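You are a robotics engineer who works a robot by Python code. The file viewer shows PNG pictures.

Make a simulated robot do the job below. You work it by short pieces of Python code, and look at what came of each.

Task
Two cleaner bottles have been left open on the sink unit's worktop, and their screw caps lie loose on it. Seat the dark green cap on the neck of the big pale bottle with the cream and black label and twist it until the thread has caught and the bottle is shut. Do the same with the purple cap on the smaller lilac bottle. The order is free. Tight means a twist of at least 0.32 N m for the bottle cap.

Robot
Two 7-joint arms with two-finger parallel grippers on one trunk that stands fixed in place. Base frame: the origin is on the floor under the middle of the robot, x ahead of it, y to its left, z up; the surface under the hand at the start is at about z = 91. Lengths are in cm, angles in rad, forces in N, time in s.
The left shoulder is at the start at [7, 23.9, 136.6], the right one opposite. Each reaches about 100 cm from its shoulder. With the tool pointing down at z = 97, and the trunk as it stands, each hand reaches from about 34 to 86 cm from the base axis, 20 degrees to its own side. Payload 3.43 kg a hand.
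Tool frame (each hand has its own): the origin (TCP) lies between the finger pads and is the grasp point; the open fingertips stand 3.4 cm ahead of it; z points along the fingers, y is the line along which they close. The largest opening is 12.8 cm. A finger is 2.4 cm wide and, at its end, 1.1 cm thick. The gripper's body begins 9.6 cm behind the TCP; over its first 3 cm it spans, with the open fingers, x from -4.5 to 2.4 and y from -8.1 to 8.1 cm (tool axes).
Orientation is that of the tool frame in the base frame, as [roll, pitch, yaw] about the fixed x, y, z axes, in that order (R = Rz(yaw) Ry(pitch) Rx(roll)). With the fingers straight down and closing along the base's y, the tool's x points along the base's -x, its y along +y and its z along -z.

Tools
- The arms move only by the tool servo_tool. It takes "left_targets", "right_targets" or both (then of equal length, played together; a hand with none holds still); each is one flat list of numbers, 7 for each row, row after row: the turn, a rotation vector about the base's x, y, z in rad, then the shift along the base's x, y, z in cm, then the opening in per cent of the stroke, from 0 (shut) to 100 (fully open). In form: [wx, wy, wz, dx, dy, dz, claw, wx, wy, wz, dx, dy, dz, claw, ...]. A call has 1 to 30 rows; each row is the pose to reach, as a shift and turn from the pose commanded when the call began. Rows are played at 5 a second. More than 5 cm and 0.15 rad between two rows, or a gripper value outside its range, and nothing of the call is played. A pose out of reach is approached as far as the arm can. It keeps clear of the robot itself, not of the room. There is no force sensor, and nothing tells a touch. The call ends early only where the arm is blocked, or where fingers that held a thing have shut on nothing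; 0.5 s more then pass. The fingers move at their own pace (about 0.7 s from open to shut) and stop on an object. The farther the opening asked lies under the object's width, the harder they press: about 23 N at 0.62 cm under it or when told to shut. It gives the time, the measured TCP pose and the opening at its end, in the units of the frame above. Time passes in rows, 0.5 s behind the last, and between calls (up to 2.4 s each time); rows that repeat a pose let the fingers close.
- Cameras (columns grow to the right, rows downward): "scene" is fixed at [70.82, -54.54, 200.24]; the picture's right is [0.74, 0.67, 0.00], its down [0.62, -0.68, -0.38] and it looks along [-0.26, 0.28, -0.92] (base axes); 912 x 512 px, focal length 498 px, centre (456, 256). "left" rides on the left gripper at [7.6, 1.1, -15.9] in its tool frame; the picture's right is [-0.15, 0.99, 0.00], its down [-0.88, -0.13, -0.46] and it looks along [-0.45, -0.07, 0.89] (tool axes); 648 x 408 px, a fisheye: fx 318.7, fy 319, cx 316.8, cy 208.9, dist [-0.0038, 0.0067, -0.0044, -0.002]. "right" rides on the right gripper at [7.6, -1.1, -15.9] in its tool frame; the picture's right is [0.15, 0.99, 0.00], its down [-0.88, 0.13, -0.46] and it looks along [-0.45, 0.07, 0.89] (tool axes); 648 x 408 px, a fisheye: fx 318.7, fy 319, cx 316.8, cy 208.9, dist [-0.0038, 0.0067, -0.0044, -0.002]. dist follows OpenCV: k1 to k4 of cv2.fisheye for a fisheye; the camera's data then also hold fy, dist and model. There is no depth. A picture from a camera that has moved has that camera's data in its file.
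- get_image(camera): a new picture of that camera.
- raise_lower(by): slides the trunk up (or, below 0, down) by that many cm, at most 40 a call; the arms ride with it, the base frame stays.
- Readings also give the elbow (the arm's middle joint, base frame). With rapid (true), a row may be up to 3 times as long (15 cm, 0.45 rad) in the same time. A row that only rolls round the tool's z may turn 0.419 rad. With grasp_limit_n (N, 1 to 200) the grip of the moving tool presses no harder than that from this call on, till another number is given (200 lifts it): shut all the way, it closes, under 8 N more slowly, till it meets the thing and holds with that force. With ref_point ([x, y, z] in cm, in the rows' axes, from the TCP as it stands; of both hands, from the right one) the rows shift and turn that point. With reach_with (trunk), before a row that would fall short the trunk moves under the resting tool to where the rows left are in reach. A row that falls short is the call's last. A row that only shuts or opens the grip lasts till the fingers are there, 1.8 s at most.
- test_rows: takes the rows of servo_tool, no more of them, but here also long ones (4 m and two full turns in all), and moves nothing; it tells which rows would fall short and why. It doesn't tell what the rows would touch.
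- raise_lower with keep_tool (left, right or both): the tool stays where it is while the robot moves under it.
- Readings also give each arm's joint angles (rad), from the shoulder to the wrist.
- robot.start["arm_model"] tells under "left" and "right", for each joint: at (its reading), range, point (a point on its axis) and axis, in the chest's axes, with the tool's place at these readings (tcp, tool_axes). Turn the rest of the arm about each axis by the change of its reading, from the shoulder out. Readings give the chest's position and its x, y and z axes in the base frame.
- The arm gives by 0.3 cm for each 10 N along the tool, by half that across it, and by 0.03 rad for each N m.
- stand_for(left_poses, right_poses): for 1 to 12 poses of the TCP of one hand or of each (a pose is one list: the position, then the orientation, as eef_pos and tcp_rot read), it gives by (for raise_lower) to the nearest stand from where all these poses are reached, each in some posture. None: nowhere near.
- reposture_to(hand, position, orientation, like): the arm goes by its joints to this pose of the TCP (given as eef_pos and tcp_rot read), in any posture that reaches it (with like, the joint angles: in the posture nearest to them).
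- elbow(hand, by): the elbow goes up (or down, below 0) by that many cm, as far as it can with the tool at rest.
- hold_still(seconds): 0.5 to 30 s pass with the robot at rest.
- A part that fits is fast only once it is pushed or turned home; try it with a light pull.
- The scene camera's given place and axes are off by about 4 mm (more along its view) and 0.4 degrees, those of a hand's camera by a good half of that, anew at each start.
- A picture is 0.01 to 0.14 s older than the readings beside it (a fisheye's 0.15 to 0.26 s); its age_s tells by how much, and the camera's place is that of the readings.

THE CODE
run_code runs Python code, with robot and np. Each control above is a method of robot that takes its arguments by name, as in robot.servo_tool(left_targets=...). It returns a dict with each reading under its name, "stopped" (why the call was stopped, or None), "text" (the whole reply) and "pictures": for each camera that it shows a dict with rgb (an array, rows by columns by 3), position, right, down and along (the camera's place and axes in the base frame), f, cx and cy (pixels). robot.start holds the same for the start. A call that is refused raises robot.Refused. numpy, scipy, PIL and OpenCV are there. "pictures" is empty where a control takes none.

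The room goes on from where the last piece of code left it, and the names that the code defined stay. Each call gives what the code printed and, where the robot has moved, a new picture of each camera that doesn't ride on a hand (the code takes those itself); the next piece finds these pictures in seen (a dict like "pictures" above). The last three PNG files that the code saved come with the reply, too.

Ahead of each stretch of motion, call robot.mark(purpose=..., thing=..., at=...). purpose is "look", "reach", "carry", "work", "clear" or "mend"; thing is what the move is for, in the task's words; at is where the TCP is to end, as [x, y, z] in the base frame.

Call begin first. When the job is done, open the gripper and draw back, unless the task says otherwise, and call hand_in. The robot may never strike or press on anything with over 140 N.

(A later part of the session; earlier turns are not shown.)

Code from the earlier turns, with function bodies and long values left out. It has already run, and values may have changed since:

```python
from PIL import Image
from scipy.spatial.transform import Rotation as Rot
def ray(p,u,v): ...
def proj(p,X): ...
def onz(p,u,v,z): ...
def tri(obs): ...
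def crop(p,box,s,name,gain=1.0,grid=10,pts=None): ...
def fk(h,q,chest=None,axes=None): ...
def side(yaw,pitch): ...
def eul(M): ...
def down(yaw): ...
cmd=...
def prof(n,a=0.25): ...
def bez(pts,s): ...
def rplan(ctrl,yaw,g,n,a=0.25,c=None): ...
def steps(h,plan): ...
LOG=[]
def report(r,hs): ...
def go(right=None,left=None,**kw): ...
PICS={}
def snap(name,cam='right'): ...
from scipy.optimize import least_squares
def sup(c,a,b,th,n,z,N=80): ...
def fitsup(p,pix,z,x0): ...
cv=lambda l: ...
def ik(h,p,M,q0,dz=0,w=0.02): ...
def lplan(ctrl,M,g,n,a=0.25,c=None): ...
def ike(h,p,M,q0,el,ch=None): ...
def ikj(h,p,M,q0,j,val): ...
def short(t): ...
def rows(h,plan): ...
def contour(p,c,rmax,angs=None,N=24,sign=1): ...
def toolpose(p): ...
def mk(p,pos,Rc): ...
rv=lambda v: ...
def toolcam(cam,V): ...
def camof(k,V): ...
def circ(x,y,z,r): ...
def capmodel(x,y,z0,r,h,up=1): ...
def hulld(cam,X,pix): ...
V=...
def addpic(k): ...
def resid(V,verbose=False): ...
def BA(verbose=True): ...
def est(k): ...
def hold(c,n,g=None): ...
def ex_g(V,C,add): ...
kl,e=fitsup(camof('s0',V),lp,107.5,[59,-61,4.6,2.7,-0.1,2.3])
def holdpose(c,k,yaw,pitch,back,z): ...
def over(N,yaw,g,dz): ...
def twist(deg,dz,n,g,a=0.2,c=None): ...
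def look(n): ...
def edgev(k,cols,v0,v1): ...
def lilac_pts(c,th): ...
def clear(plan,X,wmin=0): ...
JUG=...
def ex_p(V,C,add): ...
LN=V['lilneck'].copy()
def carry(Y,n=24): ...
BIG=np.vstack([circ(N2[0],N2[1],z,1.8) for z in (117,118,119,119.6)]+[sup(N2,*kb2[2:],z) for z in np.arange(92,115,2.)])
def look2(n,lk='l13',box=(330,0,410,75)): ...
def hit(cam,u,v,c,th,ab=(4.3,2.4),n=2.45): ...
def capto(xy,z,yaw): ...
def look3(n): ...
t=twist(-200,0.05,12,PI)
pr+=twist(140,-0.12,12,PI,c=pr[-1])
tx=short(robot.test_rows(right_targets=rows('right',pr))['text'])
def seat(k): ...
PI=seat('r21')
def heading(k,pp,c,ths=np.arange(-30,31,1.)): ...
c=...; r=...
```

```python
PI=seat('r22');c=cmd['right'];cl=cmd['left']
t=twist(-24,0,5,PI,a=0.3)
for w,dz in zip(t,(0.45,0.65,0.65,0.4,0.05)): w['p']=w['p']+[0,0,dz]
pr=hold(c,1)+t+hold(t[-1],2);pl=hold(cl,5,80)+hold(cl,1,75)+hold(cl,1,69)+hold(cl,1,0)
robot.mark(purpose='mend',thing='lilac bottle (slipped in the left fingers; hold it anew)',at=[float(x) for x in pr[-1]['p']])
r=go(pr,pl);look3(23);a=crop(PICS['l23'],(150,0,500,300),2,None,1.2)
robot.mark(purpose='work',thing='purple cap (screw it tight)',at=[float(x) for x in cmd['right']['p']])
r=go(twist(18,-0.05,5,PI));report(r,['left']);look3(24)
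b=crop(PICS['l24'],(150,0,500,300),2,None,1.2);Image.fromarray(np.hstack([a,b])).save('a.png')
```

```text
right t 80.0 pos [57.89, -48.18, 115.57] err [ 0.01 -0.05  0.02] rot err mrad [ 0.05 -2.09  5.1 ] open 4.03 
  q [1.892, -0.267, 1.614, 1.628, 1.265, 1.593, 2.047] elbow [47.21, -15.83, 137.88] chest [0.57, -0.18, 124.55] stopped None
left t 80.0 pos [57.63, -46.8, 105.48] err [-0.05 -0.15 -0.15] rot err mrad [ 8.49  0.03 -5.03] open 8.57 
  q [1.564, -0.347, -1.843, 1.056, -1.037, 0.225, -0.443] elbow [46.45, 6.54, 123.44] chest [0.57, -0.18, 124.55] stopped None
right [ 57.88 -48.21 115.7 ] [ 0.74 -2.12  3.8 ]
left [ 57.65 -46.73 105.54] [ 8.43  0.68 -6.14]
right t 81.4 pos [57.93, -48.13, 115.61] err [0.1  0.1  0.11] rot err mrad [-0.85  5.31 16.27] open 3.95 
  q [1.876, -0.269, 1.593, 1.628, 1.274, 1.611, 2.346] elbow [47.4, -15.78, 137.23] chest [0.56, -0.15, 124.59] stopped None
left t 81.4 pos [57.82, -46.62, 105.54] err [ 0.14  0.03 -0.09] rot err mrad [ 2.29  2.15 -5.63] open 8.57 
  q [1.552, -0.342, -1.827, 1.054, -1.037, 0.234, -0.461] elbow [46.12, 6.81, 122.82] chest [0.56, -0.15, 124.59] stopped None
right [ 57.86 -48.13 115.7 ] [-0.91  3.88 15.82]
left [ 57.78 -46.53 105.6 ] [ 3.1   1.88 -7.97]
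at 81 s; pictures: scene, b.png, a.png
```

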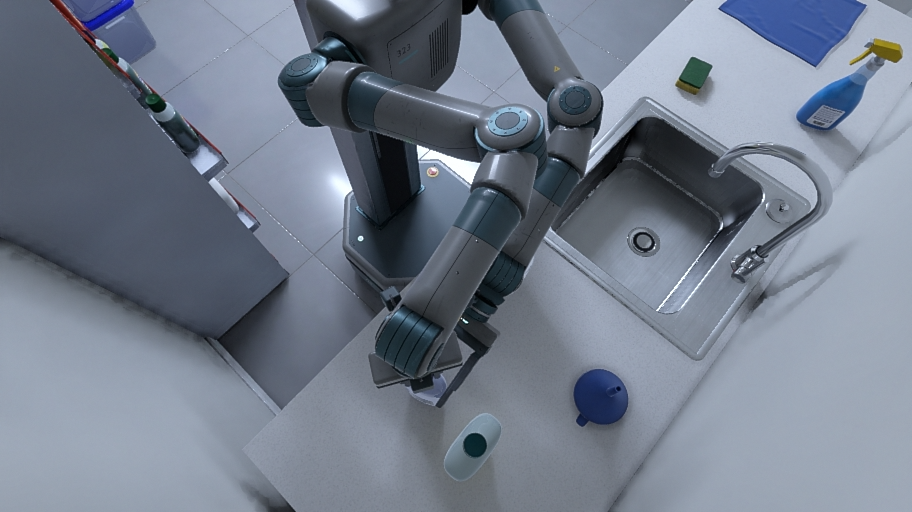

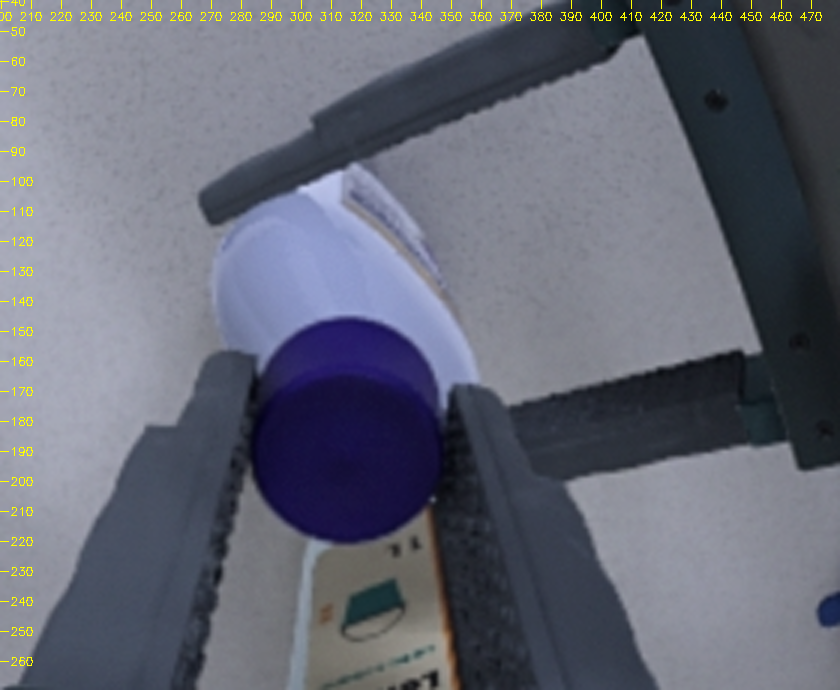

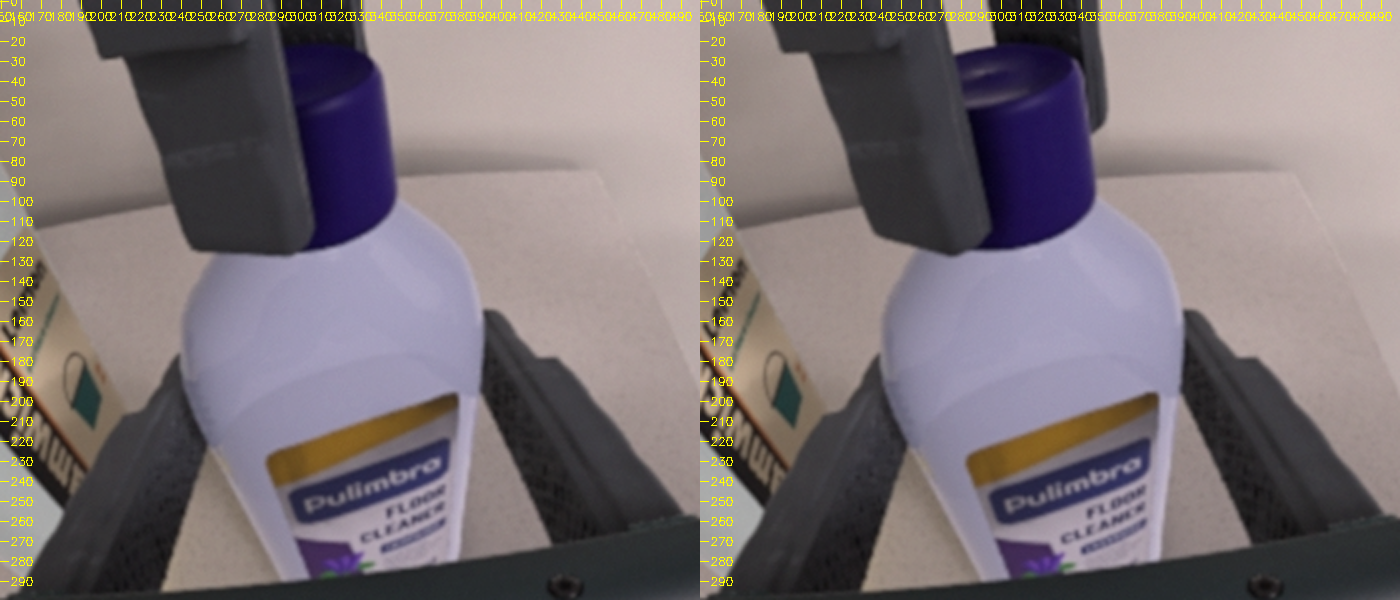

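```python
PI=seat('r24');print(PI)
T,Rt=est('l24');print(heading('l24',[(283,229.5),(378.5,195.5)],T+1.35*Rt[:,2]))
c=cmd['right'];cl=cmd['left'];y2=c['yaw']-24;Zs=c['p'][2]+0.02
tg=capto(LN,Zs,y2);p0=c['p']
m=rplan([p0+[0,0,2.5],p0+[0.1,-1,2],capto((58.3,-55),Zs+1.2,y2),tg+[0,0,2.0],tg+[0,0,2.0],tg],y2,0,14,a=0.4)
pr=hold(c,1)+m
b=hold(cl,3,100);pl=b+lplan([cl['p']+[-0.5,7,4],(64,-32,114)],side(-85,20),100,len(pr)-3,c=b[-1])
for w in m: print(w['p']-tg)
print(steps('right',pr),steps('left',pl),clear(pl,JUG).min(),clear(pl,BIG).min())
tx=short(robot.test_rows(right_targets=rows('right',pr),left_targets=rows('left',pl))['text']);print(tx);assert 'every' in tx
robot.mark(purpose='carry',thing='lilac bottle back to its place',at=[float(x) for x in tg])
r=go(pr,pl)
snap('r25');snap('l25','left');T,Rt=est('r25');print(T+Rt@PI-LN)
crop(PICS['l25'],(200,0,480,280),4,'a.png',1.2,pts=proj(camof('l25',V),np.vstack([sup(LN,4.35,2.45,kl[4],2.45,106.3),sup(LN,3.8,2.1,kl[4],2.45,91.1)])))
crop(PICS['r25'],(230,70,410,240),4,'b.png',1.2,pts=proj(camof('r25',V),sup(LN,4.35,2.45,kl[4],2.45,106.3)))
```

```text
[ 0.16 -0.03  4.14]
(np.float64(23.0), np.float64(19.0))
[-2.02 12.94  0.14]
[-2.02 12.9   0.62]
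[-1.98 12.52  1.32]
[-1.86 11.47  1.67]
[-1.69 10.03  1.76]
[-1.45  8.26  1.76]
[-1.18  6.47  1.73]
[-0.89  4.69  1.71]
[-0.58  2.94  1.67]
[-0.31  1.51  1.57]
[-0.1   0.44  1.3 ]
[-0.01  0.03  0.65]
[-0.    0.    0.16]
[0. 0. 0.]
(np.float64(1.8102054737621827), 0.049697510904245394) (np.float64(2.0456075849569304), 0.009696273622190835) 3.7 2.8
every row is in reach
right t 85.3 pos [59.82, -61.4, 115.57] err [-0.03 -0.22  0.05] rot err mrad [ 0.86 -1.34  1.14] open 3.96 
  q [1.836, 0.051, 1.546, 1.265, 1.326, 1.658, 2.812] elbow [48.21, -29.15, 135.93] chest [0.61, -0.17, 124.59] stopped None
left t 85.3 pos [64.05, -32.24, 113.68] err [ 0.05 -0.24 -0.32] rot err mrad [6.5  2.88 1.34] open 12.8 
  q [1.585, 0.023, -1.656, 1.342, -1.019, 0.316, -0.557] elbow [49.75, 21.62, 125.0] chest [0.61, -0.17, 124.59] stopped None
[ 0.04 -0.2  -2.58]
at 85 s; pictures: scene, a.png, b.png
```

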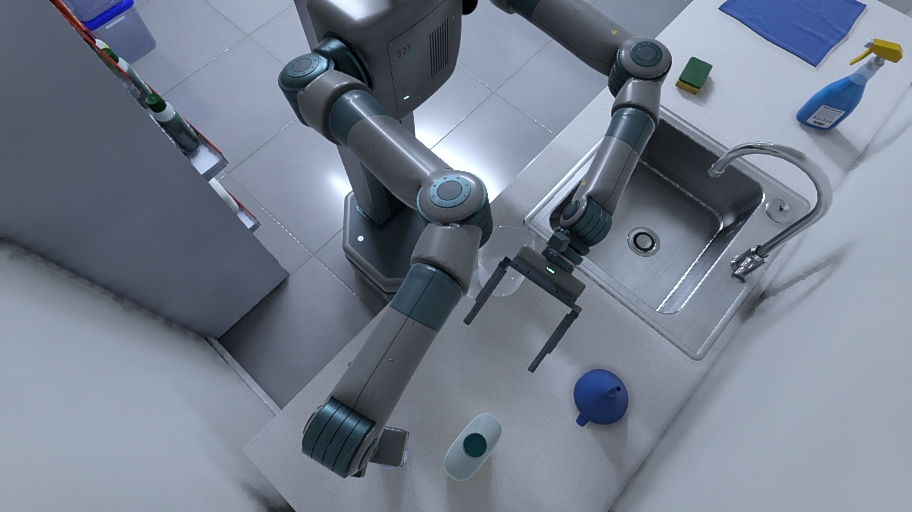

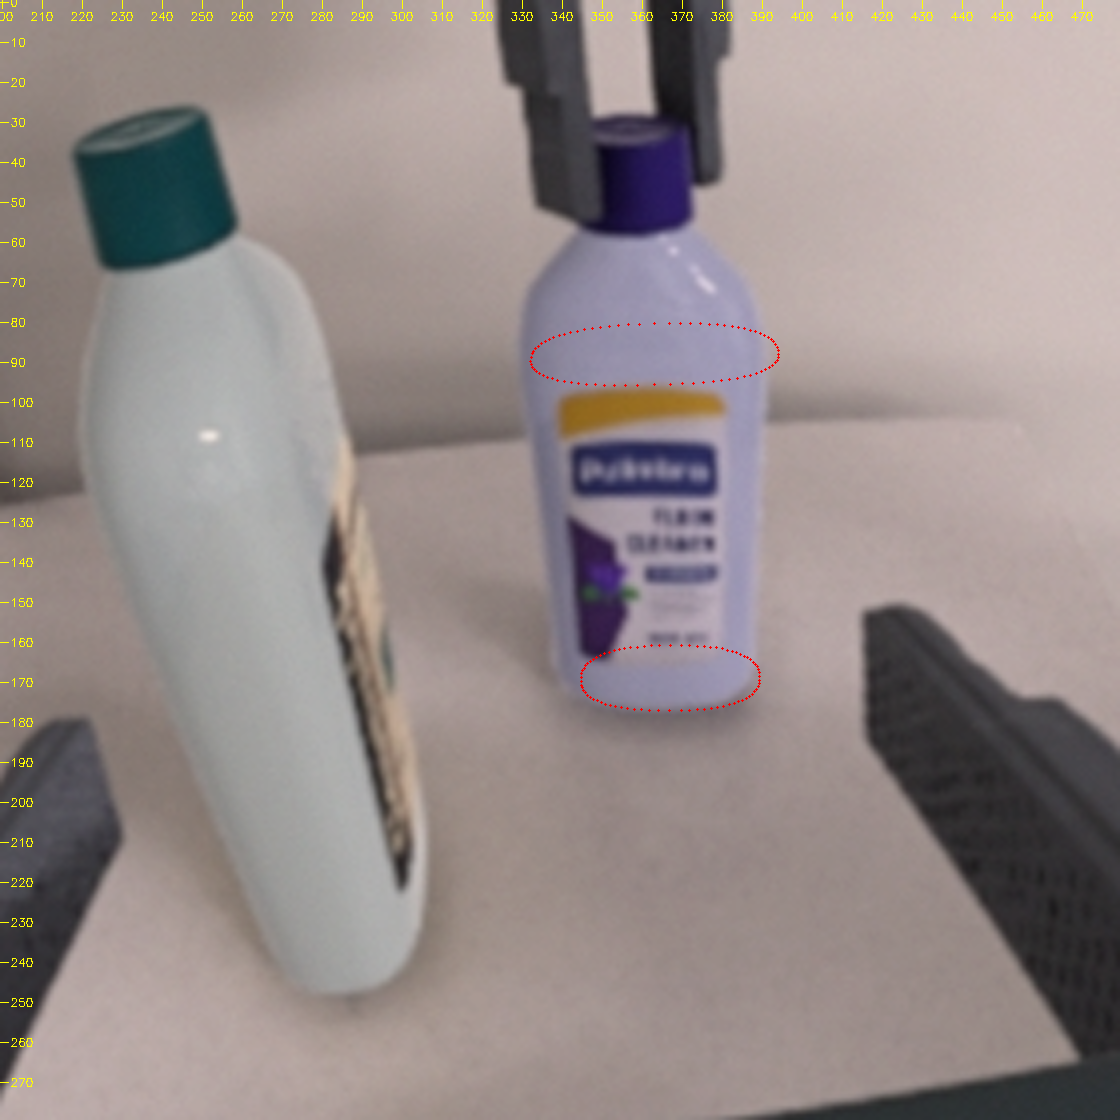

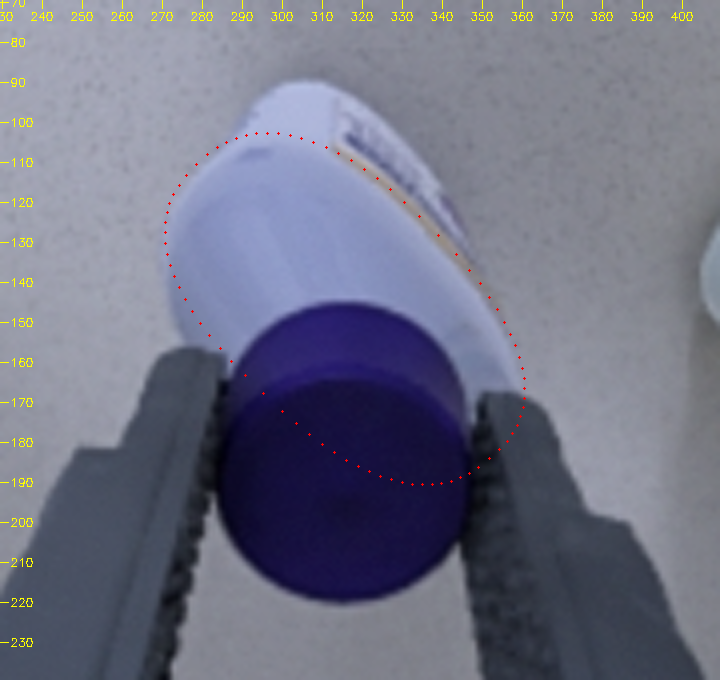

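```python
c=cmd['right'];p0=c['p'];a=hold(c,1,55)
pr=a+rplan([p0+[0,0,8],p0+[-1,0,12],(48,-59,128)],-25,100,10,c=a[-1],a=0.35)
tx=short(robot.test_rows(right_targets=rows('right',pr))['text']);print(tx,steps('right',pr),clear(pr,lilac_pts(LN,kl[4])),clear(pr,BIG).min());assert 'every' in tx
robot.mark(purpose='clear',thing='purple cap on the lilac bottle',at=[48,-59,128])
r=go(pr)
snap('s26','scene');snap('l26','left')
Image.fromarray(np.hstack([crop(PICS[k],(340,210,650,500),3,None,1.2,grid=20) for k in ('s0','s26')])).save('a.png')
crop(PICS['l26'],(200,0,480,280),3,'b.png',1.2,grid=20)
```

```text
every row is in reach (np.float64(3.111364510040648), 0.08588737692733055) [ 1.5  1.6  1.8  2.3  4.7  7.   8.8 10.4 11.7 12.7 13. ] 6.2
right t 88.4 pos [48.19, -59.08, 128.17] err [ 0.19 -0.08  0.17] rot err mrad [-0.11  1.16  0.74] open 12.7 
  q [2.086, -0.035, 1.463, 1.531, 1.063, 1.702, 2.018] elbow [44.22, -25.22, 146.18] chest [0.55, -0.16, 124.6] stopped None
at 88 s; pictures: scene, a.png, b.png
```

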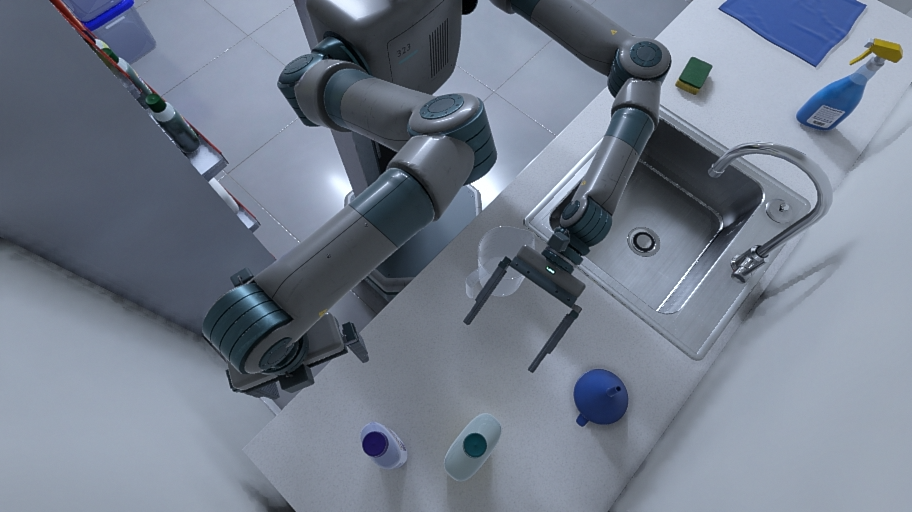

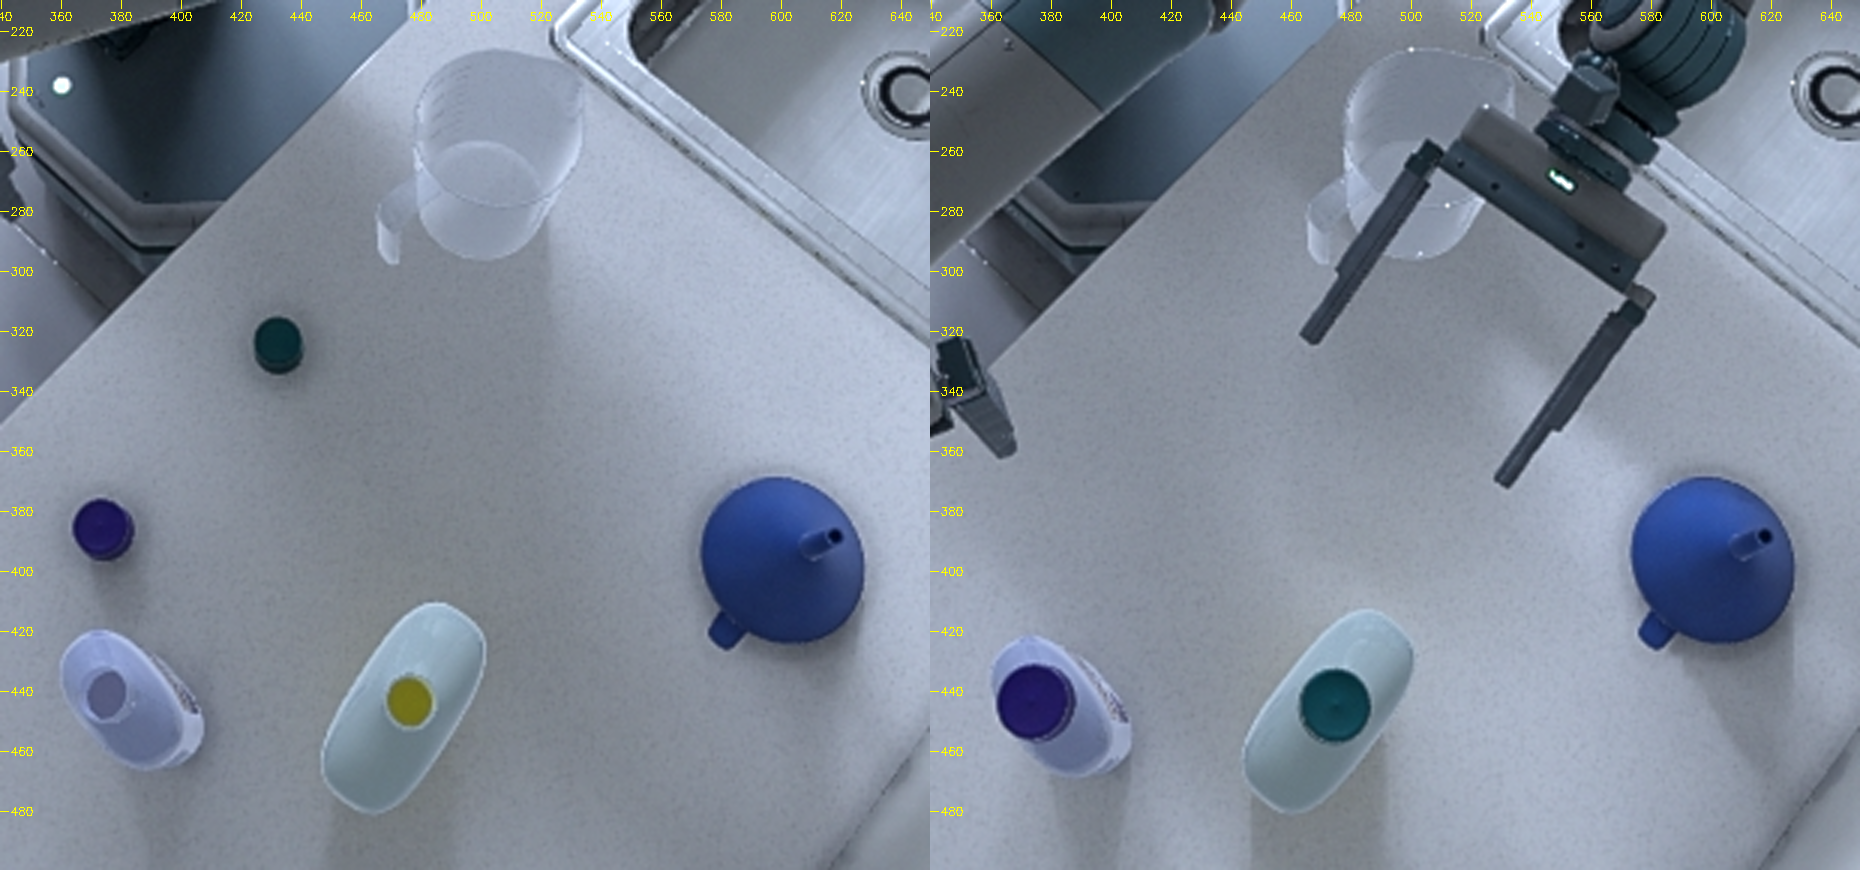

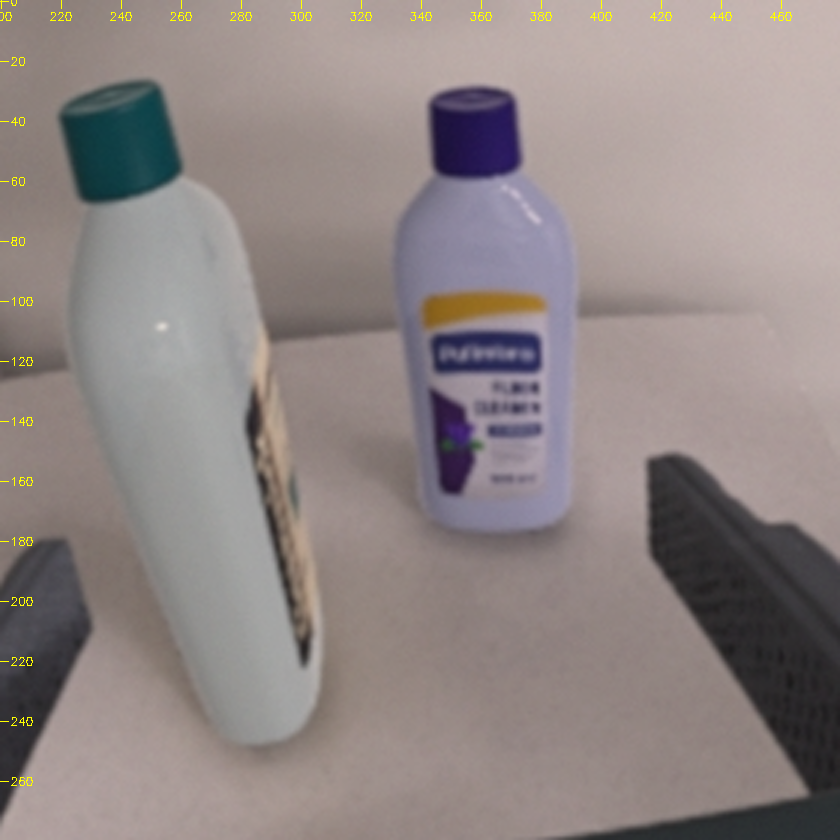

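Request:
hand_in()

```text
Handed in.
```

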